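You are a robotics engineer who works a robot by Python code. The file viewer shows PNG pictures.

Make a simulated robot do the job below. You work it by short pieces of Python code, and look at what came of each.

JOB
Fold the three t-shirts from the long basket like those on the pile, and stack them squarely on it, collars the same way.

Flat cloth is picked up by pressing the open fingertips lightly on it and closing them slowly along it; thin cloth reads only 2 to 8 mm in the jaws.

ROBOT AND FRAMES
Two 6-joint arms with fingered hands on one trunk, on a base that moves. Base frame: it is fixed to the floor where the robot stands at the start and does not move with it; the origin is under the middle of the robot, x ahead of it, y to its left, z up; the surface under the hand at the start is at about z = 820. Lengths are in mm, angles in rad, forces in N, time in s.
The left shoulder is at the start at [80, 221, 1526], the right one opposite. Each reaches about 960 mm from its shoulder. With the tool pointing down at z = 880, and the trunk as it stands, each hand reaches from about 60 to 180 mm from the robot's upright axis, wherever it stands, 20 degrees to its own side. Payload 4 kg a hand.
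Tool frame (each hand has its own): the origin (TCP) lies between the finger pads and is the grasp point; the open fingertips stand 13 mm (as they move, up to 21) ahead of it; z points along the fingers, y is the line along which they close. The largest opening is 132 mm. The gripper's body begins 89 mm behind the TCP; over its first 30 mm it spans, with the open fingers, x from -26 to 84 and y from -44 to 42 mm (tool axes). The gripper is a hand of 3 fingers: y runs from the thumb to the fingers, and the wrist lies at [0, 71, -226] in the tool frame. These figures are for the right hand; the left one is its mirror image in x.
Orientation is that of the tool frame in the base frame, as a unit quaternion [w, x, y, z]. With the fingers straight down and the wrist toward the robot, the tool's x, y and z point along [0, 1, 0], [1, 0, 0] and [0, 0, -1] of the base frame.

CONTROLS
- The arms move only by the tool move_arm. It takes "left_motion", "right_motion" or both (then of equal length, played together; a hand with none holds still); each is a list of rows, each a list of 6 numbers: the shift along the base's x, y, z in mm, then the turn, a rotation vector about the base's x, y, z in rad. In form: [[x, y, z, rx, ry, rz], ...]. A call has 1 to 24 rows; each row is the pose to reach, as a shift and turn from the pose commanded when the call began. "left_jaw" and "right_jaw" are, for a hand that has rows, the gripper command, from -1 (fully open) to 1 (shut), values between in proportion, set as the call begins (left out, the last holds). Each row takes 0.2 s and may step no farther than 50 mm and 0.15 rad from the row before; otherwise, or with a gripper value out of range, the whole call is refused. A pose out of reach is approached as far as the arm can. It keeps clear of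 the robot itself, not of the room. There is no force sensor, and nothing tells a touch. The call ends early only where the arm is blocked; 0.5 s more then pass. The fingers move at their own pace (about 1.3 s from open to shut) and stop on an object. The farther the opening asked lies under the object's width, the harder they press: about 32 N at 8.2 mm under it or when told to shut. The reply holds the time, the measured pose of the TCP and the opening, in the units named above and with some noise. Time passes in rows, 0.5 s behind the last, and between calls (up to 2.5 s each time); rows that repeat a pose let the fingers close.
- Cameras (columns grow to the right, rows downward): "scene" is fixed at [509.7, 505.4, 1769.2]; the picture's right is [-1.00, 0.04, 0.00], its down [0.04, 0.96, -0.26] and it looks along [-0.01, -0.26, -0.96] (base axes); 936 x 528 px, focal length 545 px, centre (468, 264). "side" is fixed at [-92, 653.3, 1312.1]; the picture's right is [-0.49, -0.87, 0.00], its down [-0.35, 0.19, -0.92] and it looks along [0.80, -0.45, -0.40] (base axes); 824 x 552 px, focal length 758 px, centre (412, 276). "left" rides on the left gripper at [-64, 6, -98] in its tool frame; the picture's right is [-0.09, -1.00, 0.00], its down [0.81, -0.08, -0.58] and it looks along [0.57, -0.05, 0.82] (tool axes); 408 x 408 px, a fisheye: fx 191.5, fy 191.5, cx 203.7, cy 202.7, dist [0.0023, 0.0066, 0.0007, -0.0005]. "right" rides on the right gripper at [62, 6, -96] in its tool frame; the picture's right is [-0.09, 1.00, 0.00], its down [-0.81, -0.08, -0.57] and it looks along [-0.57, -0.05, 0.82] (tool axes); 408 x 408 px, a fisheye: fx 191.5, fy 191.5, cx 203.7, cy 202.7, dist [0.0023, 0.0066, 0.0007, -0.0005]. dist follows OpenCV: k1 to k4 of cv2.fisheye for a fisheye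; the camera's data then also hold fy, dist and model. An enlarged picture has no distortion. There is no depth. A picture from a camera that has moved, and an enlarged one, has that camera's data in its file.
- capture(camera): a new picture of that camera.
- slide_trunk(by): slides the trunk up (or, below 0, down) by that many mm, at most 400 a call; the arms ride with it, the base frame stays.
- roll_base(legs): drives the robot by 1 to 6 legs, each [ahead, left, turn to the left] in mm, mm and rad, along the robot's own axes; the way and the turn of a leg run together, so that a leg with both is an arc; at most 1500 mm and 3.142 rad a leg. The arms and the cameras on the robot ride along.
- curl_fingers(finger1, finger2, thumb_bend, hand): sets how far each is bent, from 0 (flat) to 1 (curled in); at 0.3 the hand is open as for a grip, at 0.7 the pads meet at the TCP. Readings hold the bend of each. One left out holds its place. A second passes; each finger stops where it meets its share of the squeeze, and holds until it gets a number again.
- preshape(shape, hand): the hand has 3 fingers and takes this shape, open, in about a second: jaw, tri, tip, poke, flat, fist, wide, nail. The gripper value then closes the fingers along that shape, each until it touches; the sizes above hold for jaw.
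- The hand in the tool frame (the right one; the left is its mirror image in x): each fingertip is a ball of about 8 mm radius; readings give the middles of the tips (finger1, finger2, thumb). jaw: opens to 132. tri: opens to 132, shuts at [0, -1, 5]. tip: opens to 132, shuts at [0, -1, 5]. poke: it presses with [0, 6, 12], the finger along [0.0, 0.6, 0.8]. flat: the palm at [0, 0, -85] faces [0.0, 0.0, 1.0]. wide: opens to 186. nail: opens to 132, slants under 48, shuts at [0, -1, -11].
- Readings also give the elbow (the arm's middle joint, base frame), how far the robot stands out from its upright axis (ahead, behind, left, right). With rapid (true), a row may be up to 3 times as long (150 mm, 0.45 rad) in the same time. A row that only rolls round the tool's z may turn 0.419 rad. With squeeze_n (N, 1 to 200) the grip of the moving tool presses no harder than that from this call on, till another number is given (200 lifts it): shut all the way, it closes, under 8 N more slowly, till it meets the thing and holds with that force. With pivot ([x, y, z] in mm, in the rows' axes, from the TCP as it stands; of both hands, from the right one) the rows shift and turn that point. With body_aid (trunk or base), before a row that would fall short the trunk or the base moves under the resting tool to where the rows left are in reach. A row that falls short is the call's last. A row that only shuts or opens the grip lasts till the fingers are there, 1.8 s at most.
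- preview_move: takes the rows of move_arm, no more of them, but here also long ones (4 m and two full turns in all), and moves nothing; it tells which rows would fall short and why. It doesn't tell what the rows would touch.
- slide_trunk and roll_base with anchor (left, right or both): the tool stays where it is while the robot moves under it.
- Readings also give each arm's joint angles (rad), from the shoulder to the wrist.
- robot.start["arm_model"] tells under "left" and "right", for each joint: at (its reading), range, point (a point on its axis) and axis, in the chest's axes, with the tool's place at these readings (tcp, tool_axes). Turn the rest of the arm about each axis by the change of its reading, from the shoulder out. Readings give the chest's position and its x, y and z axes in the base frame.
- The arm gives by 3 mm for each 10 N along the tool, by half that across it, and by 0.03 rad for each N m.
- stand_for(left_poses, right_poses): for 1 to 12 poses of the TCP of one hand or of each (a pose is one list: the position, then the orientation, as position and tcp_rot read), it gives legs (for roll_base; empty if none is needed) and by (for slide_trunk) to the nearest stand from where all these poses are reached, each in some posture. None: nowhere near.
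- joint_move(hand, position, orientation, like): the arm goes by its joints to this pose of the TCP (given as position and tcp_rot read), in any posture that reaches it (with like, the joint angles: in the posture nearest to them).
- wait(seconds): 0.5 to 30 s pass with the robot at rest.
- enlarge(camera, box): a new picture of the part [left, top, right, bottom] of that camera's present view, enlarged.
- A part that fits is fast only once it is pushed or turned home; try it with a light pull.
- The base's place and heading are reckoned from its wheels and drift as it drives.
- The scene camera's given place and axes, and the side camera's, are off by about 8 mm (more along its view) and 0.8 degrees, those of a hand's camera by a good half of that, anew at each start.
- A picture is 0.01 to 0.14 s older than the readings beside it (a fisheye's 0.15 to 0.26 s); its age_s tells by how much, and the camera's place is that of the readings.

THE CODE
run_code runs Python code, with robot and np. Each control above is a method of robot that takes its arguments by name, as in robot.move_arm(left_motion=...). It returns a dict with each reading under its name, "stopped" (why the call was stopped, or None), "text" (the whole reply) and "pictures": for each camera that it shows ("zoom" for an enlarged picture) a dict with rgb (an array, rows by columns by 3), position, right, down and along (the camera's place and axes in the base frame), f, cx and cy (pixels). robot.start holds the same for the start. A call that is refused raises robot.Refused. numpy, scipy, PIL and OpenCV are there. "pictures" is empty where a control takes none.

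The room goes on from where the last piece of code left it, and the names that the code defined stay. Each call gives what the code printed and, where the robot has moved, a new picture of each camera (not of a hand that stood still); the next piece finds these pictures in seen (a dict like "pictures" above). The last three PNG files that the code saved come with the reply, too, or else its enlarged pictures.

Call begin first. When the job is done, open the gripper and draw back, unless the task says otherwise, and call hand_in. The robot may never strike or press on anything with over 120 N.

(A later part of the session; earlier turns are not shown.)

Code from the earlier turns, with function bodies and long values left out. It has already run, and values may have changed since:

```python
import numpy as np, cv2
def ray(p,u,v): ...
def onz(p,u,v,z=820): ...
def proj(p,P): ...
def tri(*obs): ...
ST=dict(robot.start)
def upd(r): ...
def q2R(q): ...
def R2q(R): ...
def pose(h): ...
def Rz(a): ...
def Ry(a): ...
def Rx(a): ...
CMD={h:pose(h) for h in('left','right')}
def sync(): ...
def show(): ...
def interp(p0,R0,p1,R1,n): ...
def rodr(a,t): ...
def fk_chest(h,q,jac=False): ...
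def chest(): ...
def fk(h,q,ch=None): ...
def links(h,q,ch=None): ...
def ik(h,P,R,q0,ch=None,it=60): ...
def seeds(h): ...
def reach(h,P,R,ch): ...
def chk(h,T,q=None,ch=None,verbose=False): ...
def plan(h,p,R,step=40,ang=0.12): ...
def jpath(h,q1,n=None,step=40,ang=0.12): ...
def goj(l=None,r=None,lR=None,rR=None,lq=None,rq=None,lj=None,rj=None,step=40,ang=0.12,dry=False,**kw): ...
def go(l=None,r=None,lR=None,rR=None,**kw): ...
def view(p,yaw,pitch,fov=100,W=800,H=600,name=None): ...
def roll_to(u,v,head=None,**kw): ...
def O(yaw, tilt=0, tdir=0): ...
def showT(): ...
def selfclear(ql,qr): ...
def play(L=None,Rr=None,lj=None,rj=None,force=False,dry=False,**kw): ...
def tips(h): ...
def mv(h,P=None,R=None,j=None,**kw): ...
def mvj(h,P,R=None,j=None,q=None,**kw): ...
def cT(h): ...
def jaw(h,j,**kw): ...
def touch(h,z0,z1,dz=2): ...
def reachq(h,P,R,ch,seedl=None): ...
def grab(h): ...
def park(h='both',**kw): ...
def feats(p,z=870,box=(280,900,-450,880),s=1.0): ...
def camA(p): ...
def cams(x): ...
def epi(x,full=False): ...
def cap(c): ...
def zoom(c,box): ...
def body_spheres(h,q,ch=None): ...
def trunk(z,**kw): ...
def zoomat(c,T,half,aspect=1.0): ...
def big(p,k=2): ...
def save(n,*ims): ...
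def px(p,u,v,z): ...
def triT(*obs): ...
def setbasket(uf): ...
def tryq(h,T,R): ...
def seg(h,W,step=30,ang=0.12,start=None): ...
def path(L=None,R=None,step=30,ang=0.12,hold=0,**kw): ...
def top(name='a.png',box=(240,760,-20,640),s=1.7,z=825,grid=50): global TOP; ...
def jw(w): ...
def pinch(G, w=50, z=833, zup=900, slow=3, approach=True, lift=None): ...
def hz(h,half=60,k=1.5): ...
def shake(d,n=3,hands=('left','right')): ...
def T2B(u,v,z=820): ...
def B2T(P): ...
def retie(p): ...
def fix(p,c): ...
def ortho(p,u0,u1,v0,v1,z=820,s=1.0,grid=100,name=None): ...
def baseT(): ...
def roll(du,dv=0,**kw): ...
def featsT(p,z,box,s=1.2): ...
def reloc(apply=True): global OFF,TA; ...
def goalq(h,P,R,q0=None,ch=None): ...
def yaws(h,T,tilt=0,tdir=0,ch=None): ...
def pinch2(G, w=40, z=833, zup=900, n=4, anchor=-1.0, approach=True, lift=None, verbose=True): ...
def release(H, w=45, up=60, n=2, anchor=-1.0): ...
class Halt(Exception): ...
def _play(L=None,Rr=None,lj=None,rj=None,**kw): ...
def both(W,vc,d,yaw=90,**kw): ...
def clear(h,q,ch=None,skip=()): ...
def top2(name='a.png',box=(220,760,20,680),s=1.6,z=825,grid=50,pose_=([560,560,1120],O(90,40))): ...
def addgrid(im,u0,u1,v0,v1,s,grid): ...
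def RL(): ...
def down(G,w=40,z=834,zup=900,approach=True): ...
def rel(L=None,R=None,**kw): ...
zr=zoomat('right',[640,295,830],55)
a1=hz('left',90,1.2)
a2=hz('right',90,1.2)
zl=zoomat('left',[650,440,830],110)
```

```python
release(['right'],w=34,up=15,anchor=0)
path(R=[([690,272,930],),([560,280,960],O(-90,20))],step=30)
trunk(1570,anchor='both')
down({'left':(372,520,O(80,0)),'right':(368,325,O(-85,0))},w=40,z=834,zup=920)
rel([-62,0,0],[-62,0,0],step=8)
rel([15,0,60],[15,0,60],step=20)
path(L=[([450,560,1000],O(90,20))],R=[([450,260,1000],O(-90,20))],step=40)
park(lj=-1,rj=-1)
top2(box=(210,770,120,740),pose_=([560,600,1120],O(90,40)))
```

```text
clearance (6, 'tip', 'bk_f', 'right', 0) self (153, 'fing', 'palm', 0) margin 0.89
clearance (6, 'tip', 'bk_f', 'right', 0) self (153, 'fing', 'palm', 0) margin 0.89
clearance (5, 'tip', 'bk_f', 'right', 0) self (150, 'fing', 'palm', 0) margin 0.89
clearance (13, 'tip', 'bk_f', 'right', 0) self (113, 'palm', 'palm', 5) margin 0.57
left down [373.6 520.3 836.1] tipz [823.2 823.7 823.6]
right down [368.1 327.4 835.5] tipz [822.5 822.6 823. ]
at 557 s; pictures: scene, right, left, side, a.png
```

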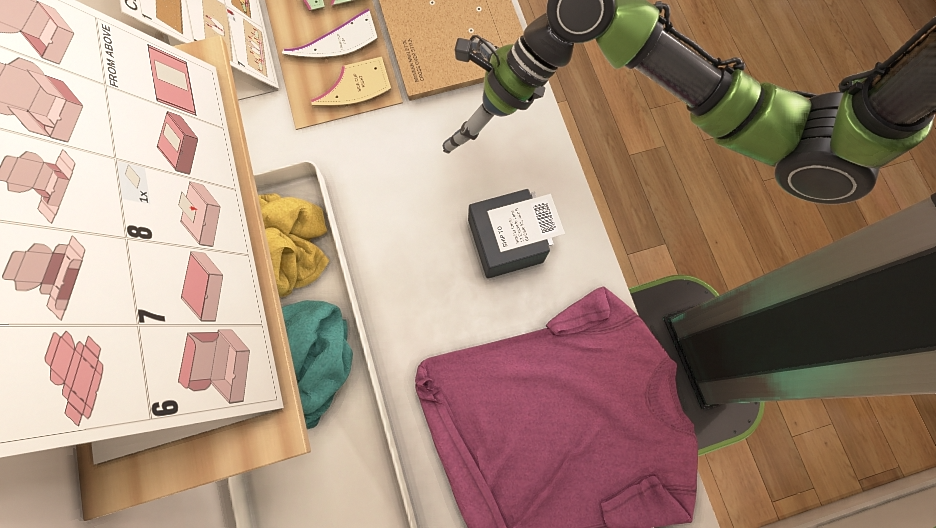

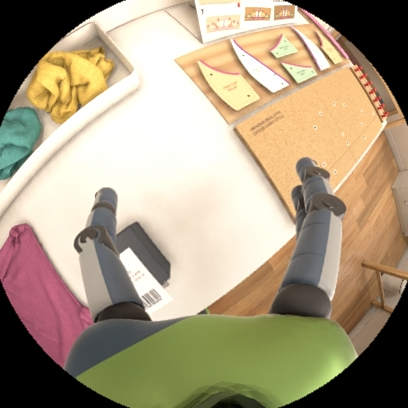

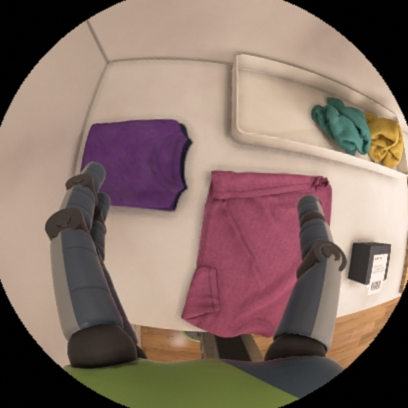

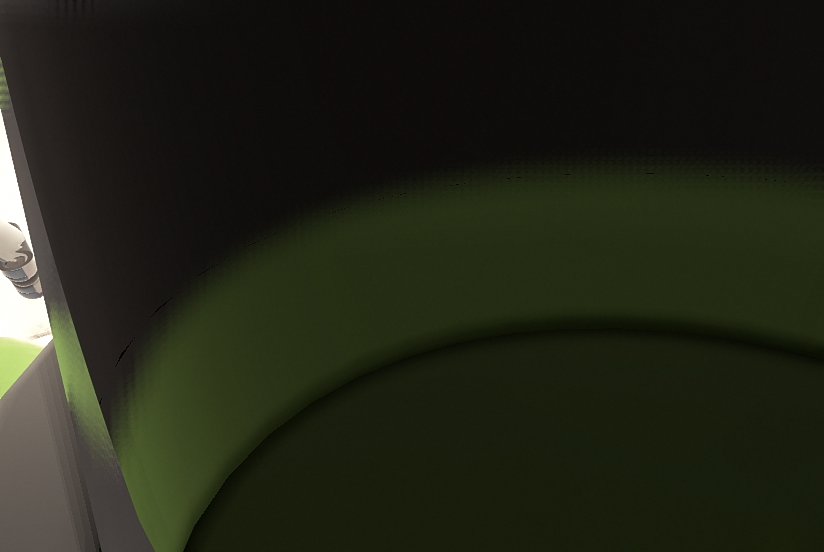

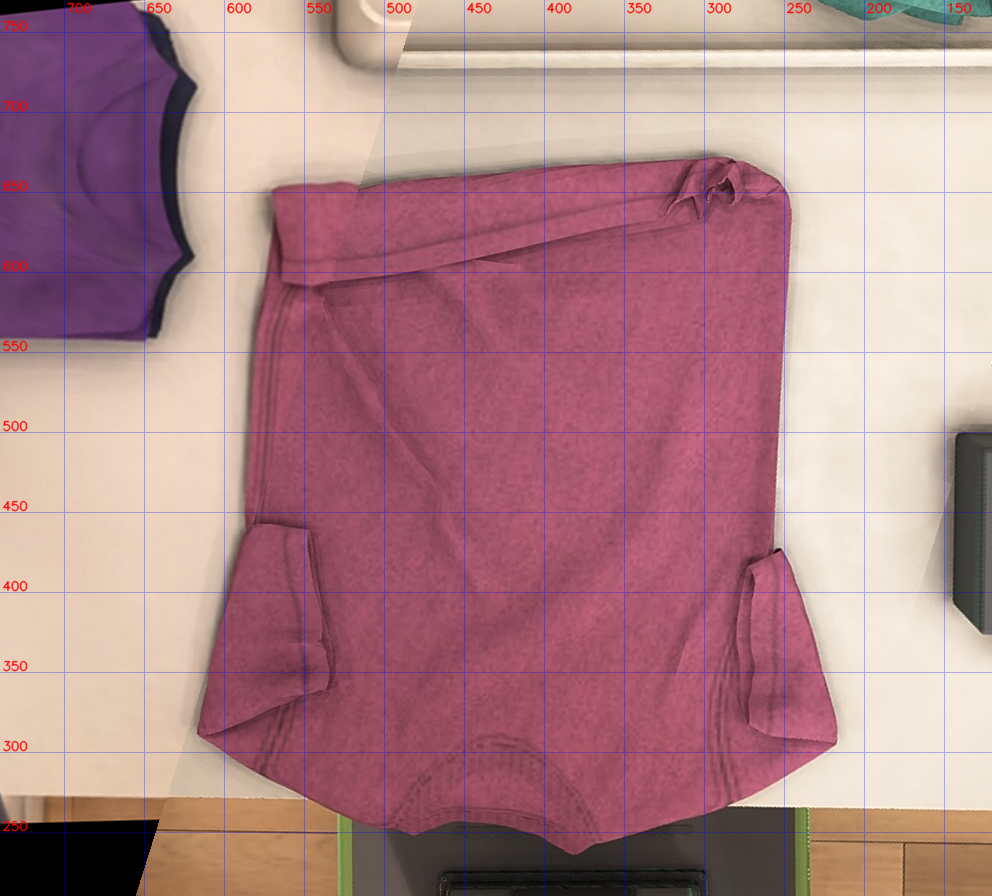

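```python
trunk(1490)
mvj('left',[572,527,920],O(90,0),j=jw(50))
mvj('right',[440,440,900],O(-60,25,80),j=0.85,dry=True)
def tipdrop(R,w):
    # how far the lowest fingertip surface lies under the TCP
    o=w/2+8;return max(-R.apply(t)[2] for t in([12,o,5],[-12,o,5],[0,-o,4]))+8
Rp=O(-75,18,90)
down({'right':(440,450,Rp)},w=10,z=822.5-3+tipdrop(Rp,10),zup=900)
down({'left':(566,527,O(90,0))},w=50,z=835.5,approach=False)
path(L=[([610,528,835.5],O(90,0))],step=8);a1=cap('left')['rgb']
path(L=[([660,530,835.5],O(90,3))],step=8);a2=cap('left')['rgb']
path(L=[([706,534,835.5],O(90,6))],step=8);a3=cap('left')['rgb']
rel([0,0,70]);path(L=[([660,540,960],O(90,30))])
save('a.png',a1,a2,a3)
```

```text
right [-0.32, -0.06, 0.0, 1.65, 1.06, -1.57, 1.27] [[493.0, 77.0, 984.0], [501.0, 114.0, 975.0], [505.0, 152.0, 967.0], [506.0, 190.0, 959.0], [503.0, 227.0, 952.0], [498.0, 264.0, 945.0], [488.0, 300.0, 939.0], [476.0, 336.0, 933.0], [461.0, 369.0, 927.0], [443.0, 402.0, 921.0], [422.0, 432.0, 916.0], [398.0, 461.0, 912.0], [373.0, 487.0, 907.0], [345.0, 511.0, 904.0], [316.0, 532.0, 900.0]]
right down [441.4 450.8 838.3] tipz [822.3 822.3 830.5]
left down [565.  526.5 838.8] tipz [824.3 825.2 826.7]
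clearance (8, 'fing', 'bk_f', 'left', 5) self (114, 'box', 'cam', 0) margin 0.51
clearance (13, 'tip', 'bk_f', 'left', 0) self (143, 'box', 'cam', 0) margin 0.58
at 577 s; pictures: scene, right, left, side, a.png
```

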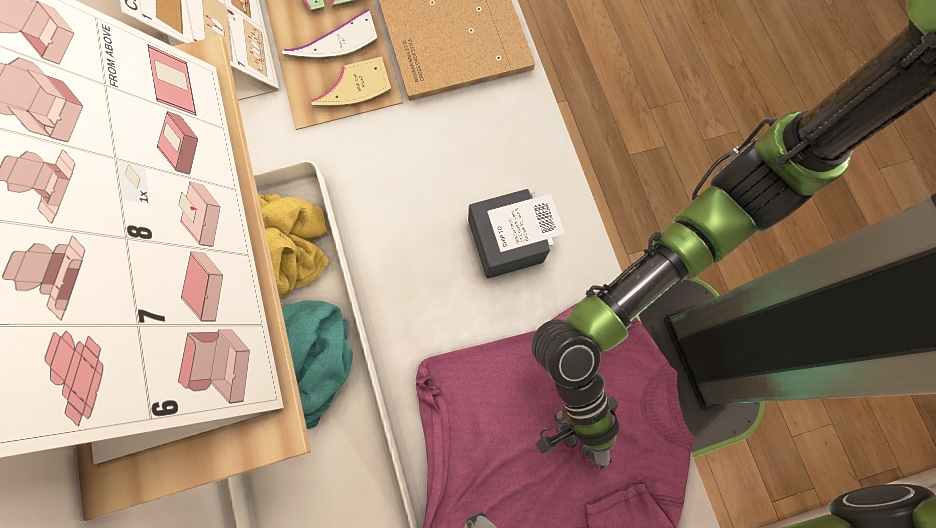

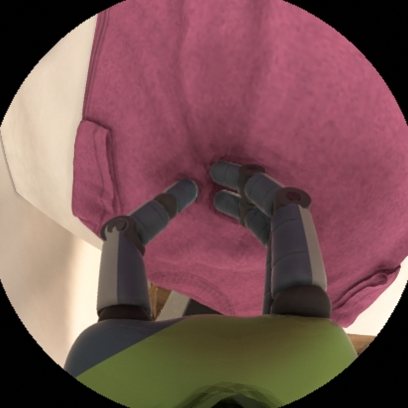

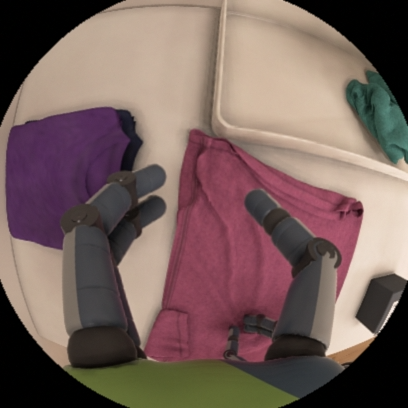

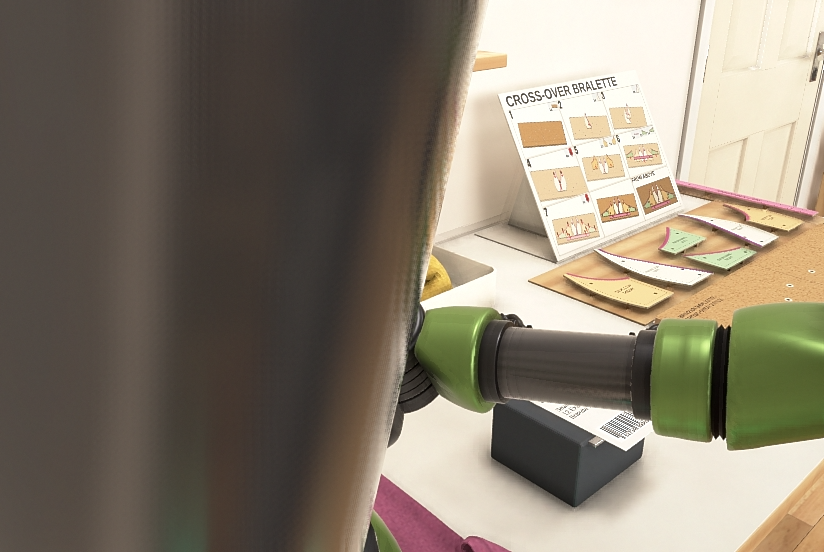

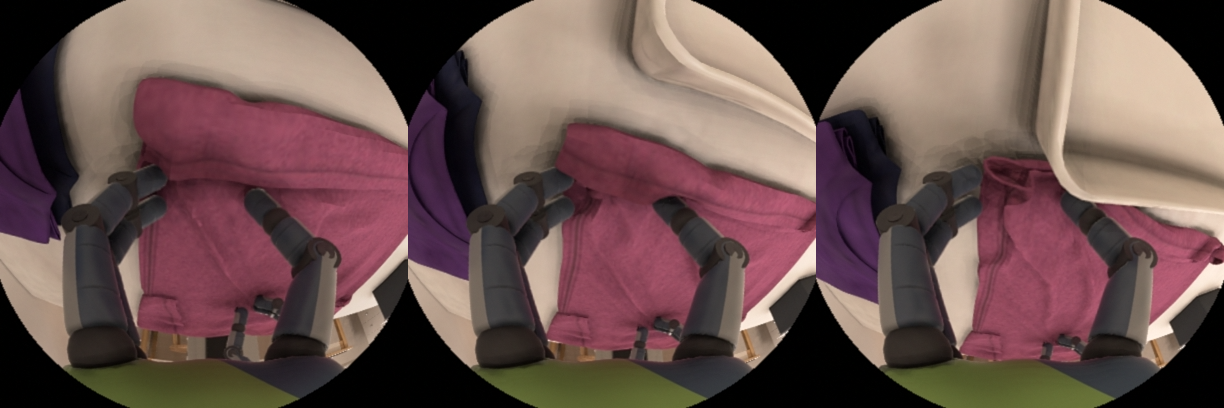

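```python
rel(R=[0,0,70]);trunk(1570);park('right',rj=-1);jaw('left',-1)
top2(box=(210,770,120,740),pose_=([600,620,1120],O(90,40)))
```

```text
at 585 s; pictures: scene, right, left, side, a.png
```

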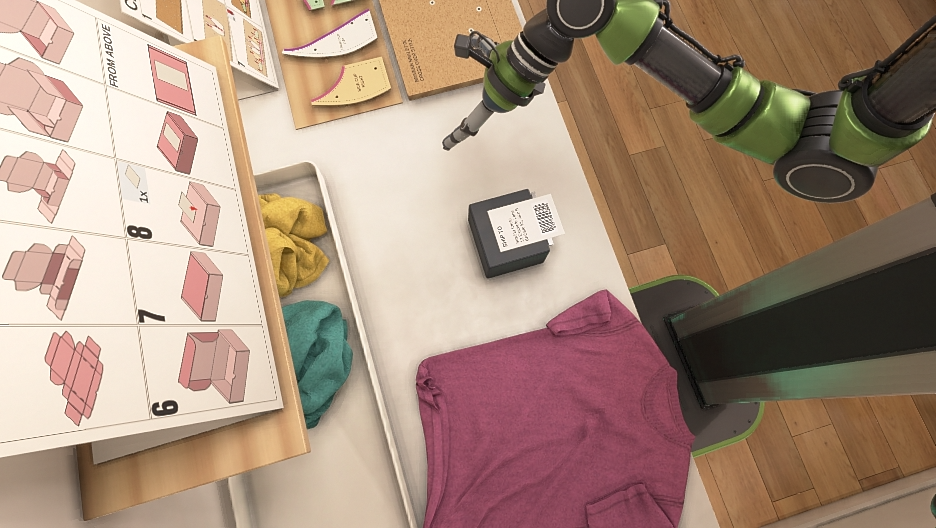

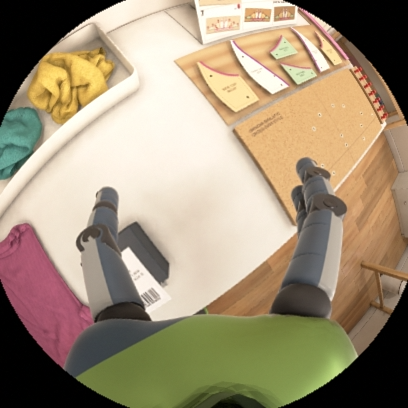

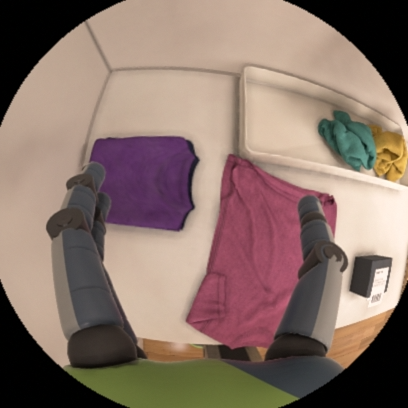

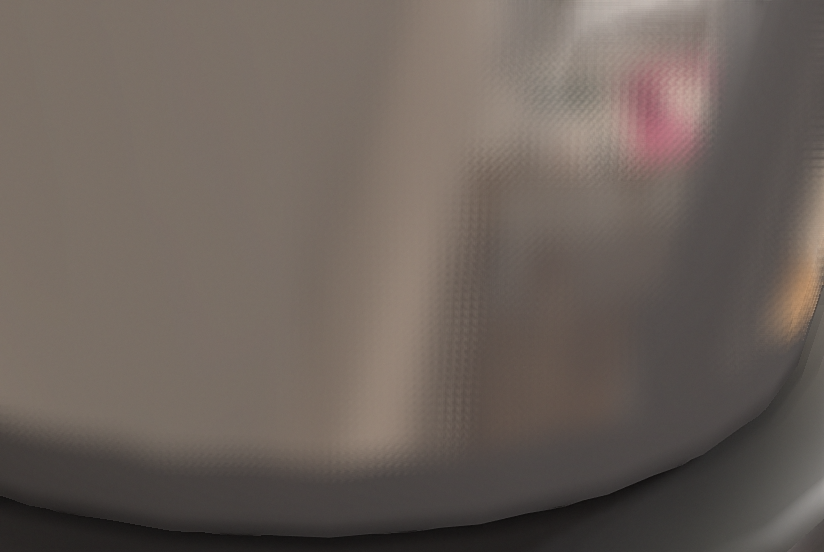

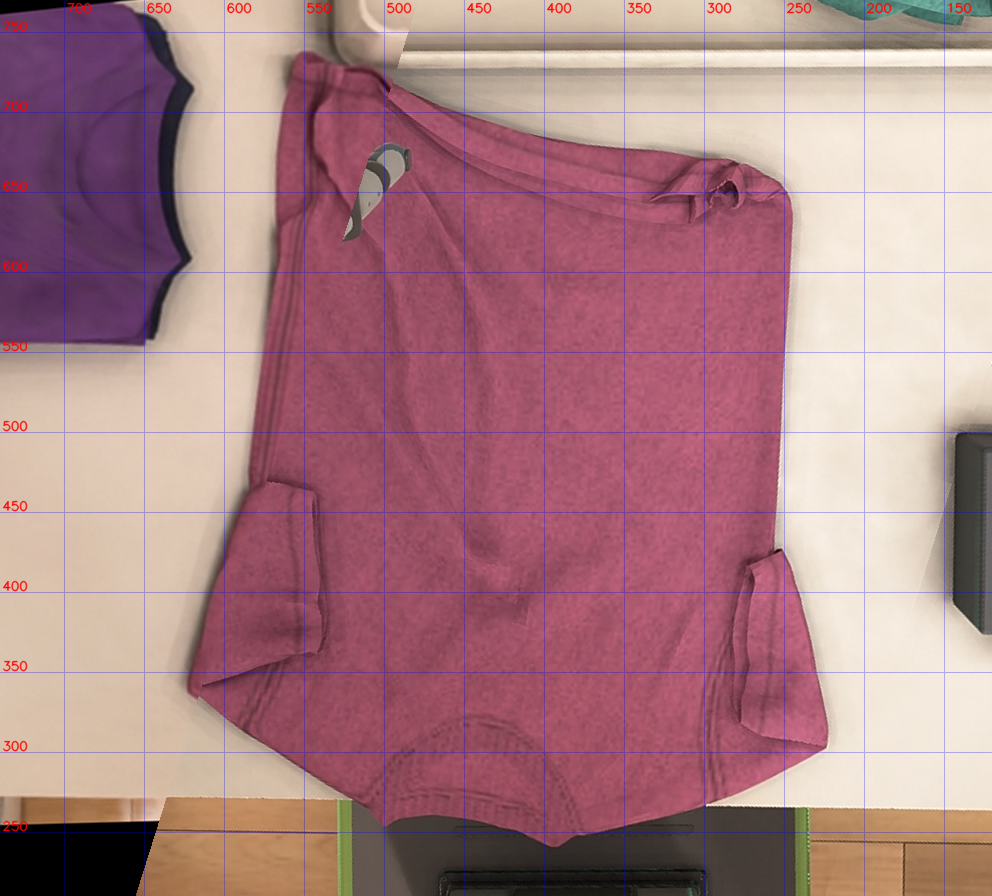

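```python
park('left');trunk(1580);roll(-75);RL()
pinch2({'left':(302,558,O(70,0))},w=34,z=833.5,anchor=-0.3,lift=25,zup=900)
pinch2({'right':(277,332,O(-80,0))},w=34,z=833.5,anchor=-0.7,lift=25,zup=900)
save('a.png',hz('left',90,1.3),hz('right',90,1.3))
```

```text
reloc [0.2367, -0.9124, -0.0043] at [ 578.69 -297.83] n 41 inl 21 med 2.4798472934937013
left down [302.4 558.1 835.7] tipz [822.8 821.7 823.3]
left w 0.1 [[-11.9, -6.3, 0.8], [11.1, -6.7, 1.7], [0.5, 7.4, -1.0]] at [300. 553. 858.]
right down [277.9 331.2 835.3] tipz [822.7 822.1 823.5]
right w 6.5 [[12.0, 7.2, 3.3], [-12.4, 5.7, 2.8], [0.4, -6.3, 0.9]] at [275. 344. 858.]
at 613 s; pictures: scene, right, left, side, a.png
```

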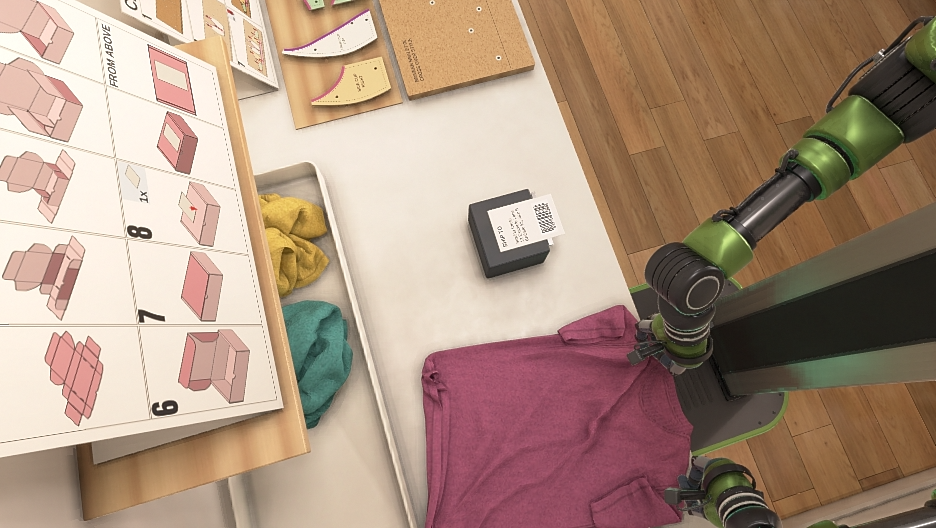

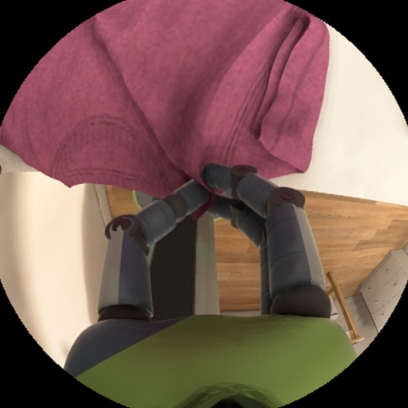

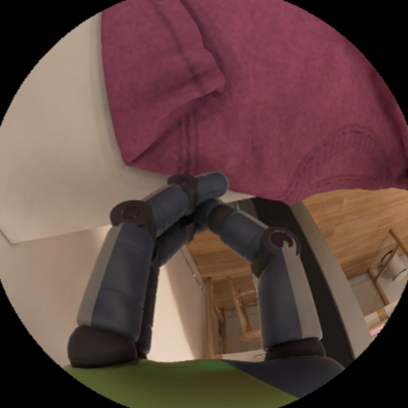

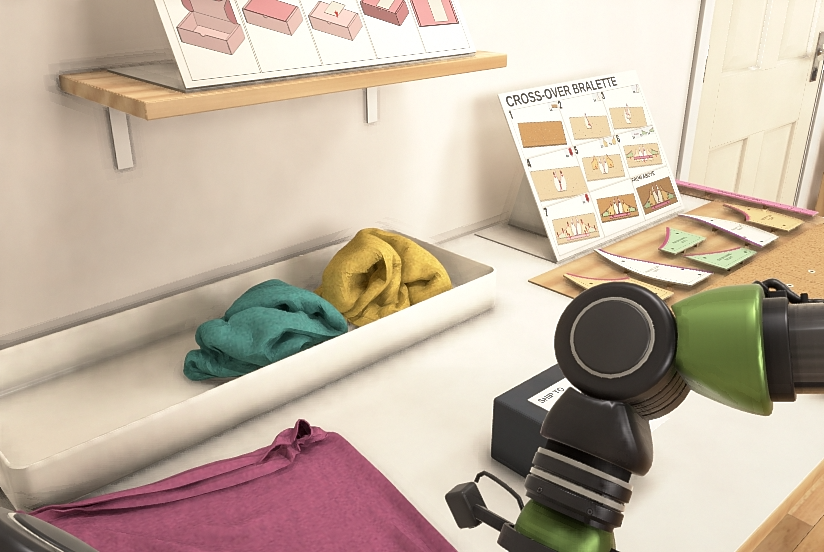

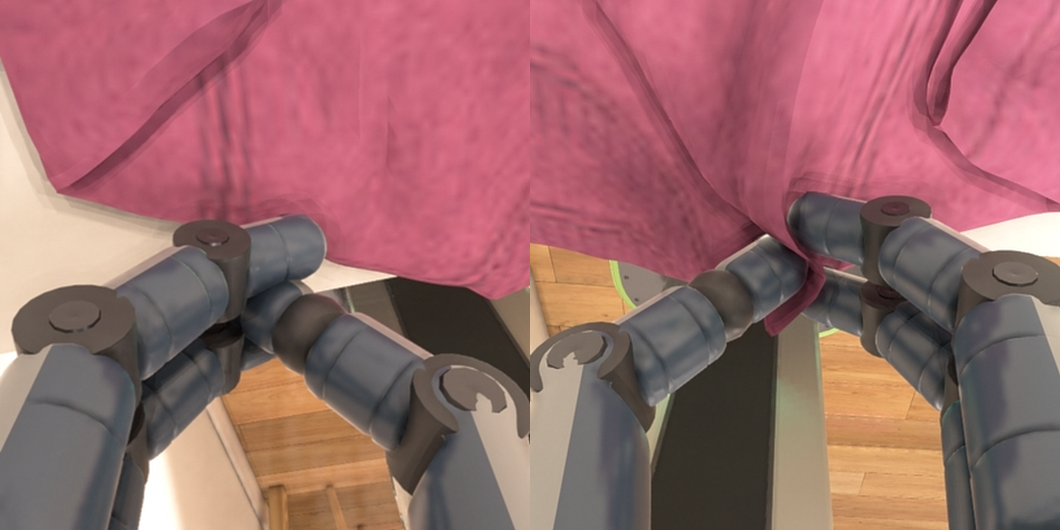

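```python
def look(h,T,box=70,z=826,s=4,up=95,yaw=None,j=None):
    yaw=(90 if h=='left' else -90) if yaw is None else yaw
    mvj(h,[T[0]-10,T[1],z+up],O(yaw,25),j=j)
    p=zoomat(h,[T[0],T[1],z],box*0.9)
    return ortho(p,T[0]-box,T[0]+box,T[1]-box,T[1]+box,z=z,s=s,grid=20)
jaw('left',jw(60))
rel([10,0,40])
save('a.png',look('left',[340,560],box=80,up=80))
```

```text
at 619 s; pictures: scene, left, side, a.png
```

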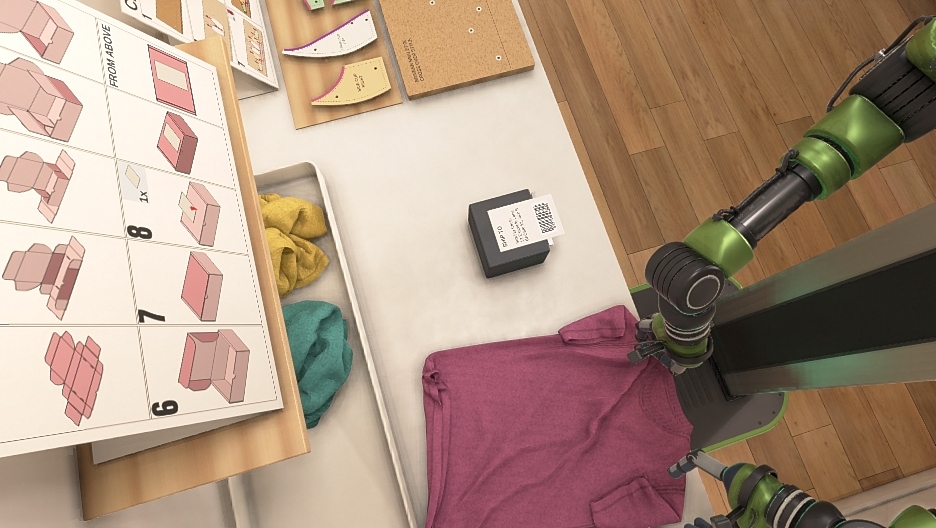

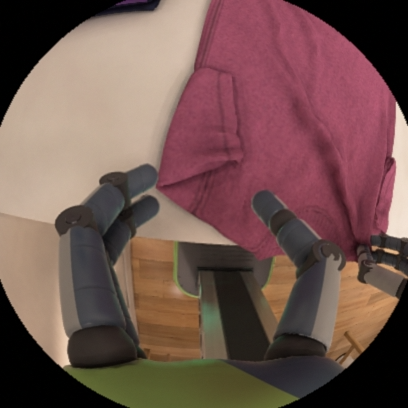

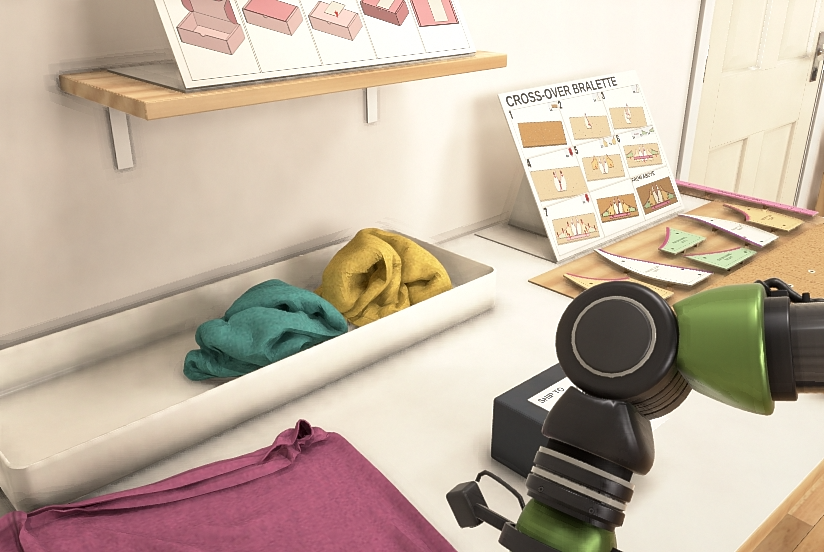

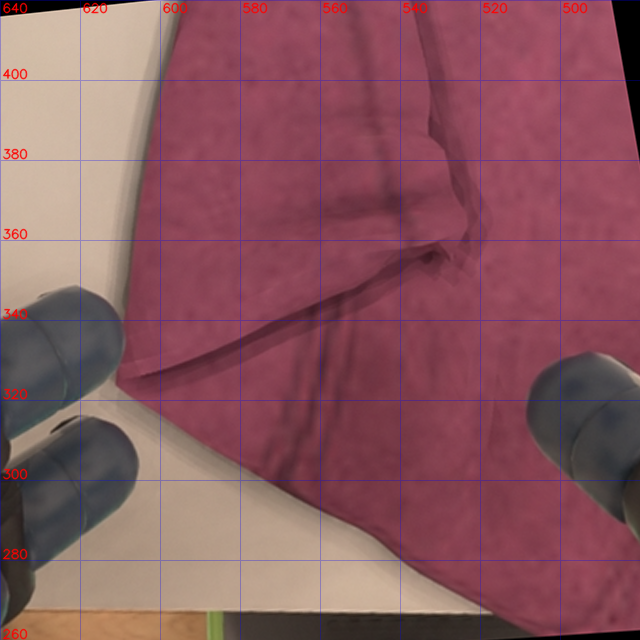

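```python
pinch2({'left':(306,541,O(72,0))},w=44,z=833,anchor=-0.6,lift=25,zup=890)
save('a.png',hz('left',90,1.3))
```

```text
left down [306.3 539.5 835.8] tipz [823.  822.7 823.2]
left w 6.5 [[-12.0, 8.7, 3.8], [11.7, 7.4, 4.2], [0.7, -7.4, 1.9]] at [302. 528. 858.]
at 628 s; pictures: scene, left, side, a.png
```

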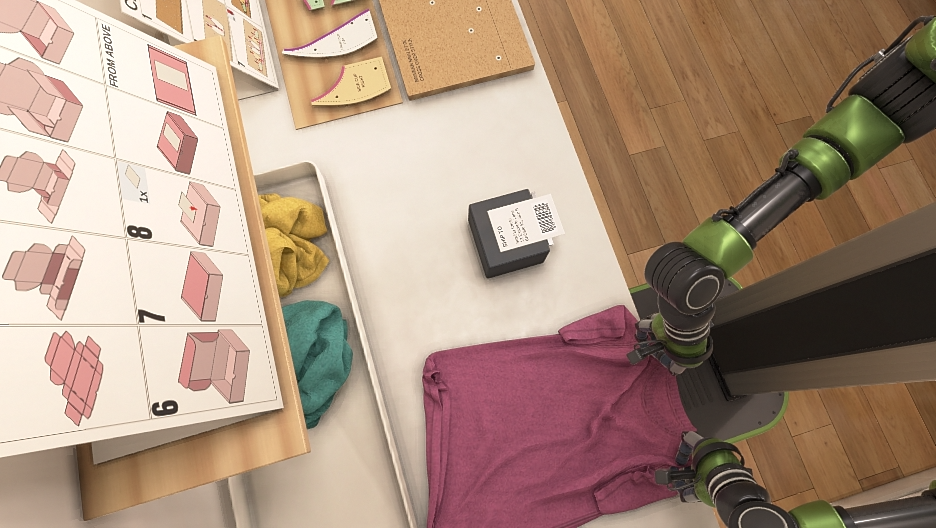

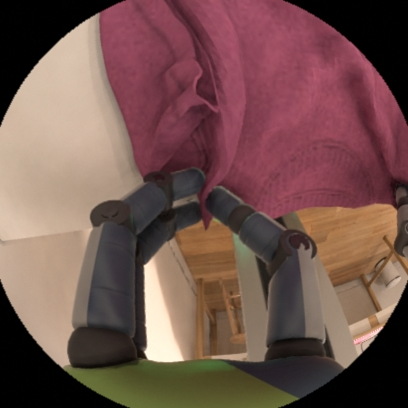

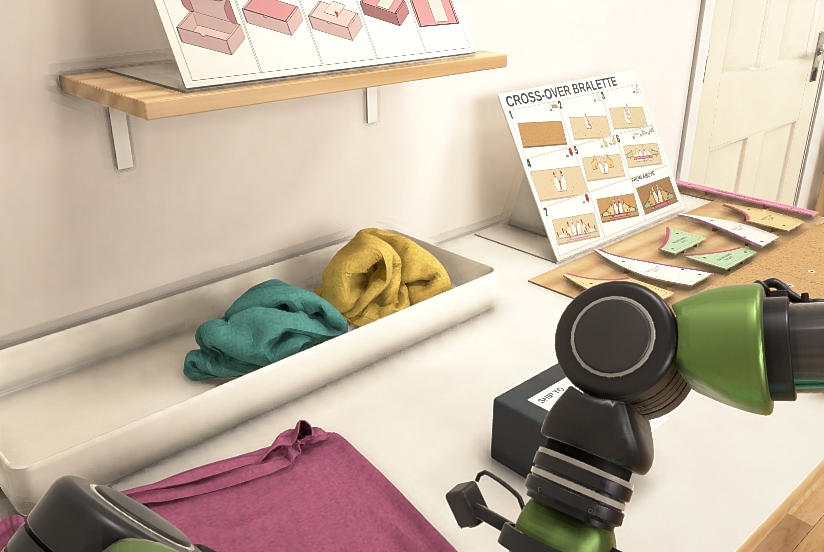

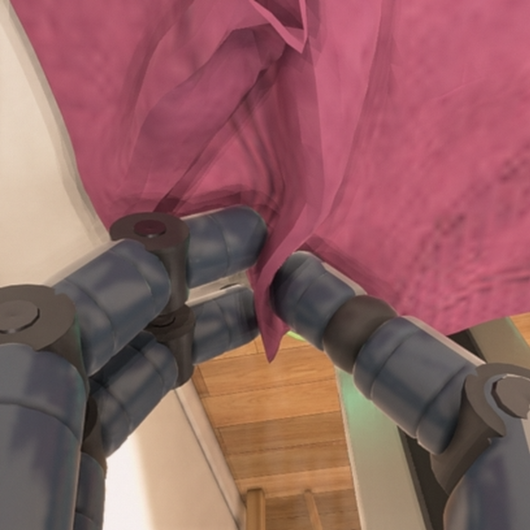

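```python
both([(380,960,12)],430,192,step=25)
both([(500,1150,48),(600,1370,80)],420,196,step=30,hold=3)
s1=cap('side')['rgb']
shake([0,0,-90],3);shake([-70,0,0],2)
upd(robot.wait(seconds=1.5))
print(ST['left_grip_width'],ST['right_grip_width'])
save('a.png',s1[:,:500],cap('side')['rgb'][:,:500])
```

```text
5.6 6.2
at 642 s; pictures: scene, right, left, side, a.png
```

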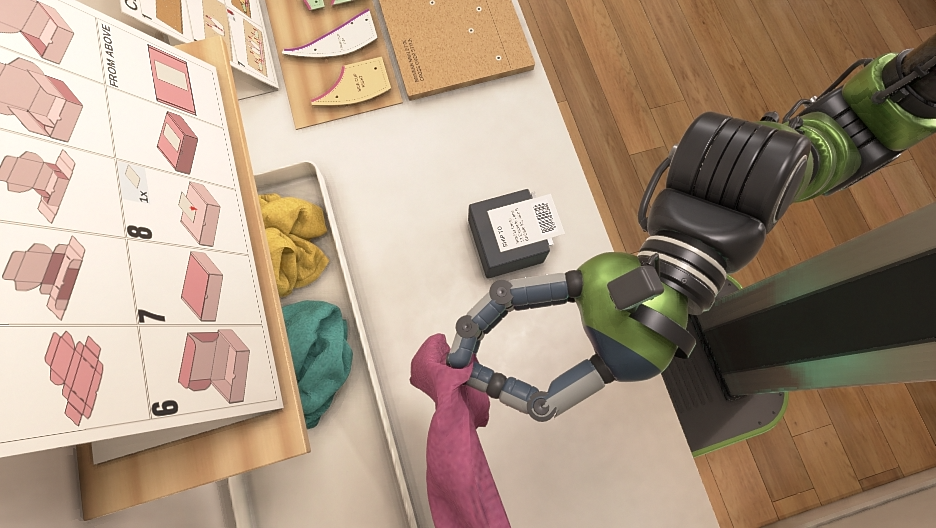

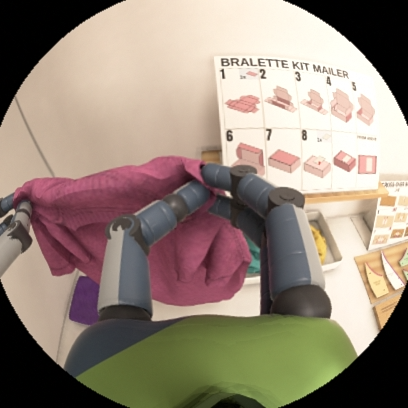

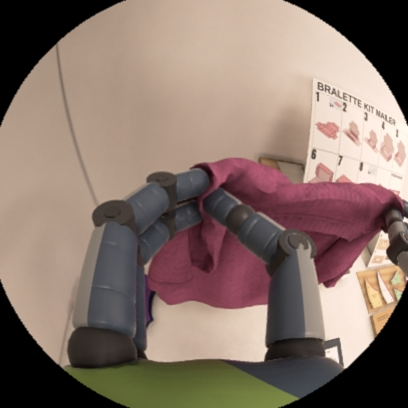

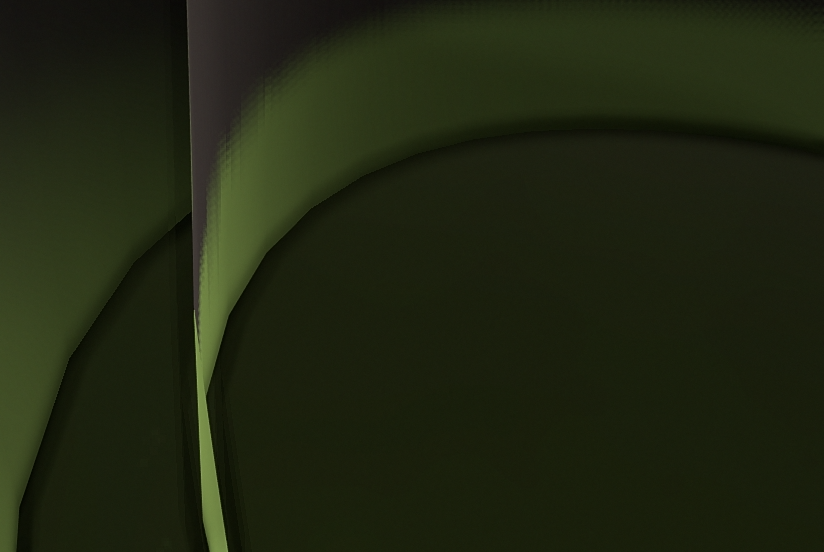

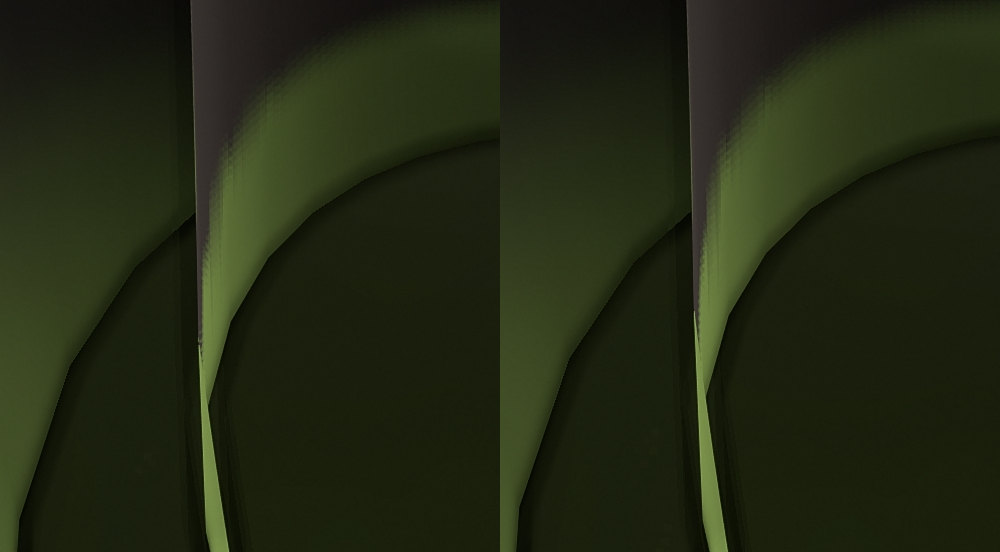

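```python
both([(722,1370,78)],415,198,step=15,hold=4)
both([(722,1290,70)],415,198,step=15,hold=2)
both([(700,1255,66),(650,1205,60),(560,1128,50),(470,1045,38)],415,198,step=14)
```

```text
at 656 s; pictures: scene, right, left, side
```

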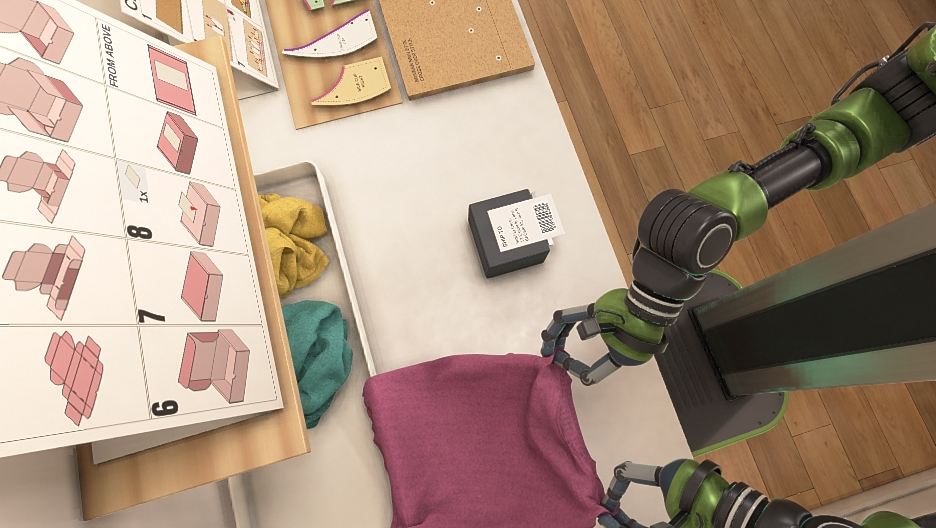

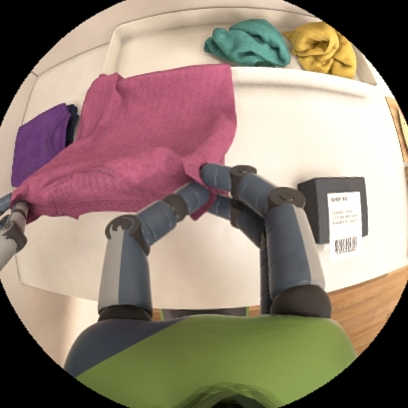

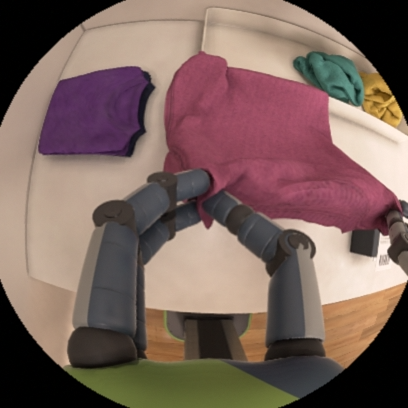

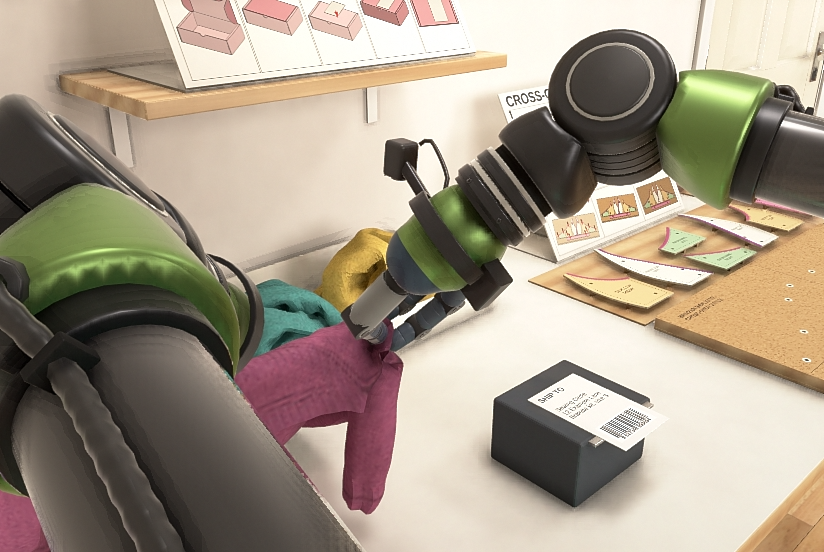

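```python
both([(385,1030,32)],390,198,step=14,hold=2)
s1=cap('side')['rgb'];c1=cap('scene')['rgb']
path(L=[([350,482,1035],O(90,28))],R=[([350,292,980],O(-90,20))],step=12,hold=2)
s2=cap('side')['rgb']
save('a.png',s1[200:,200:700],s2[200:,200:700],c1[176:,350:750])
```

```text
at 663 s; pictures: scene, right, left, side, a.png
```

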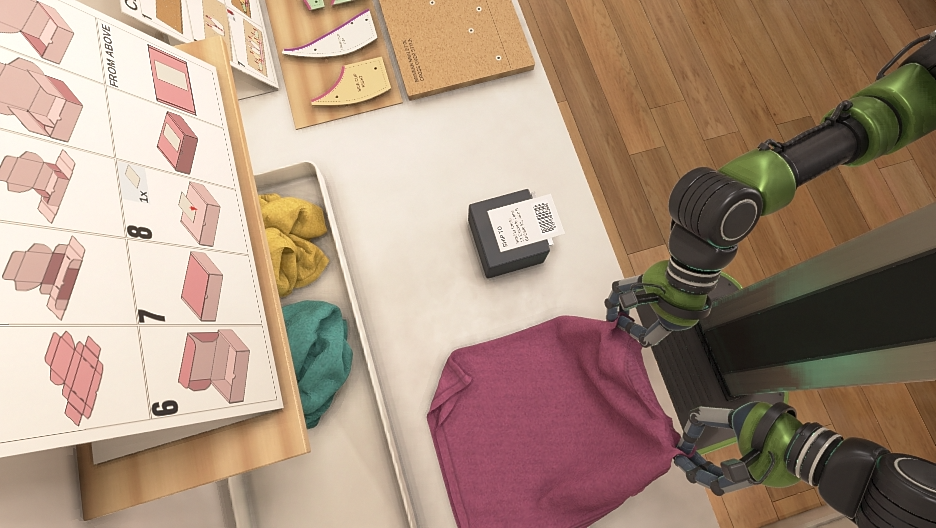

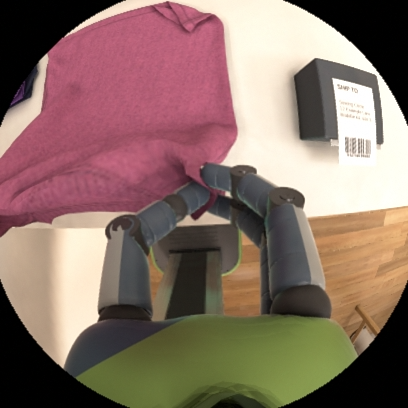

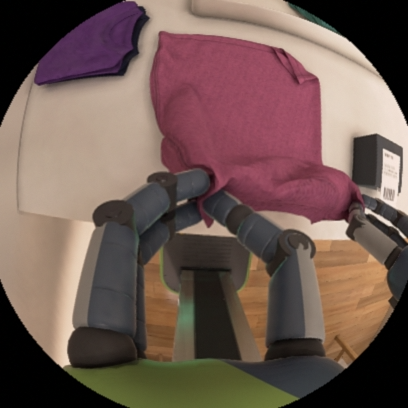

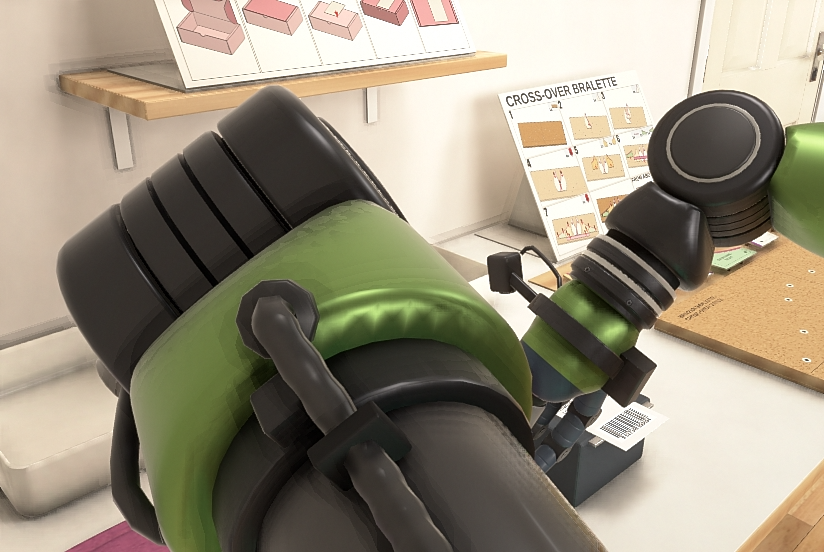

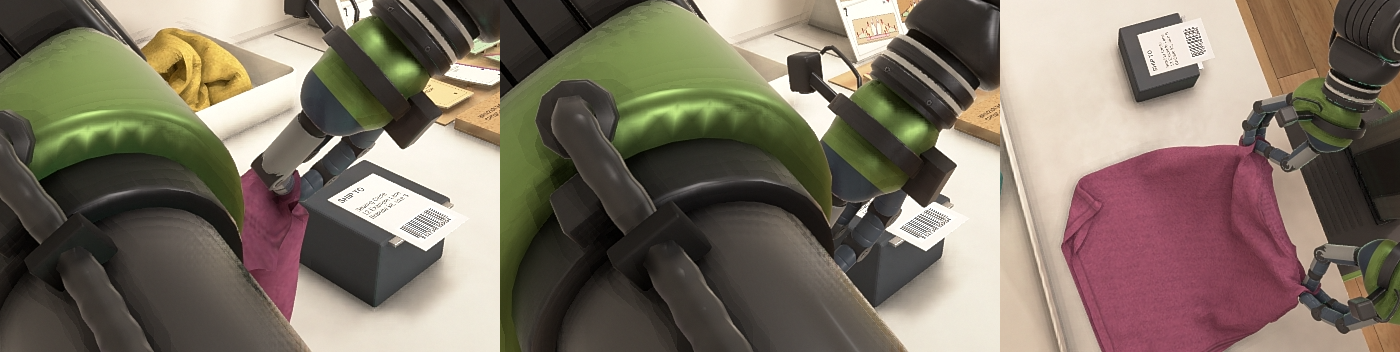

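```python
path(L=[([305,492,930],O(90,12)),([262,494,850],O(88,0))],R=[([305,296,930],O(-90,12)),([262,296,850],O(-88,0))],step=12)
release(['left','right'],w=40,up=15,anchor=0)
path(L=[([275,496,900],O(80,0)),([400,540,1000],O(90,15))],R=[([275,294,900],O(-82,0)),([400,250,1000],O(-90,15))],step=30)
park(lj=-1,rj=-1)
top2(box=(210,770,120,740),pose_=([560,620,1120],O(90,40)))
```

```text
at 677 s; pictures: scene, right, left, side, a.png
```

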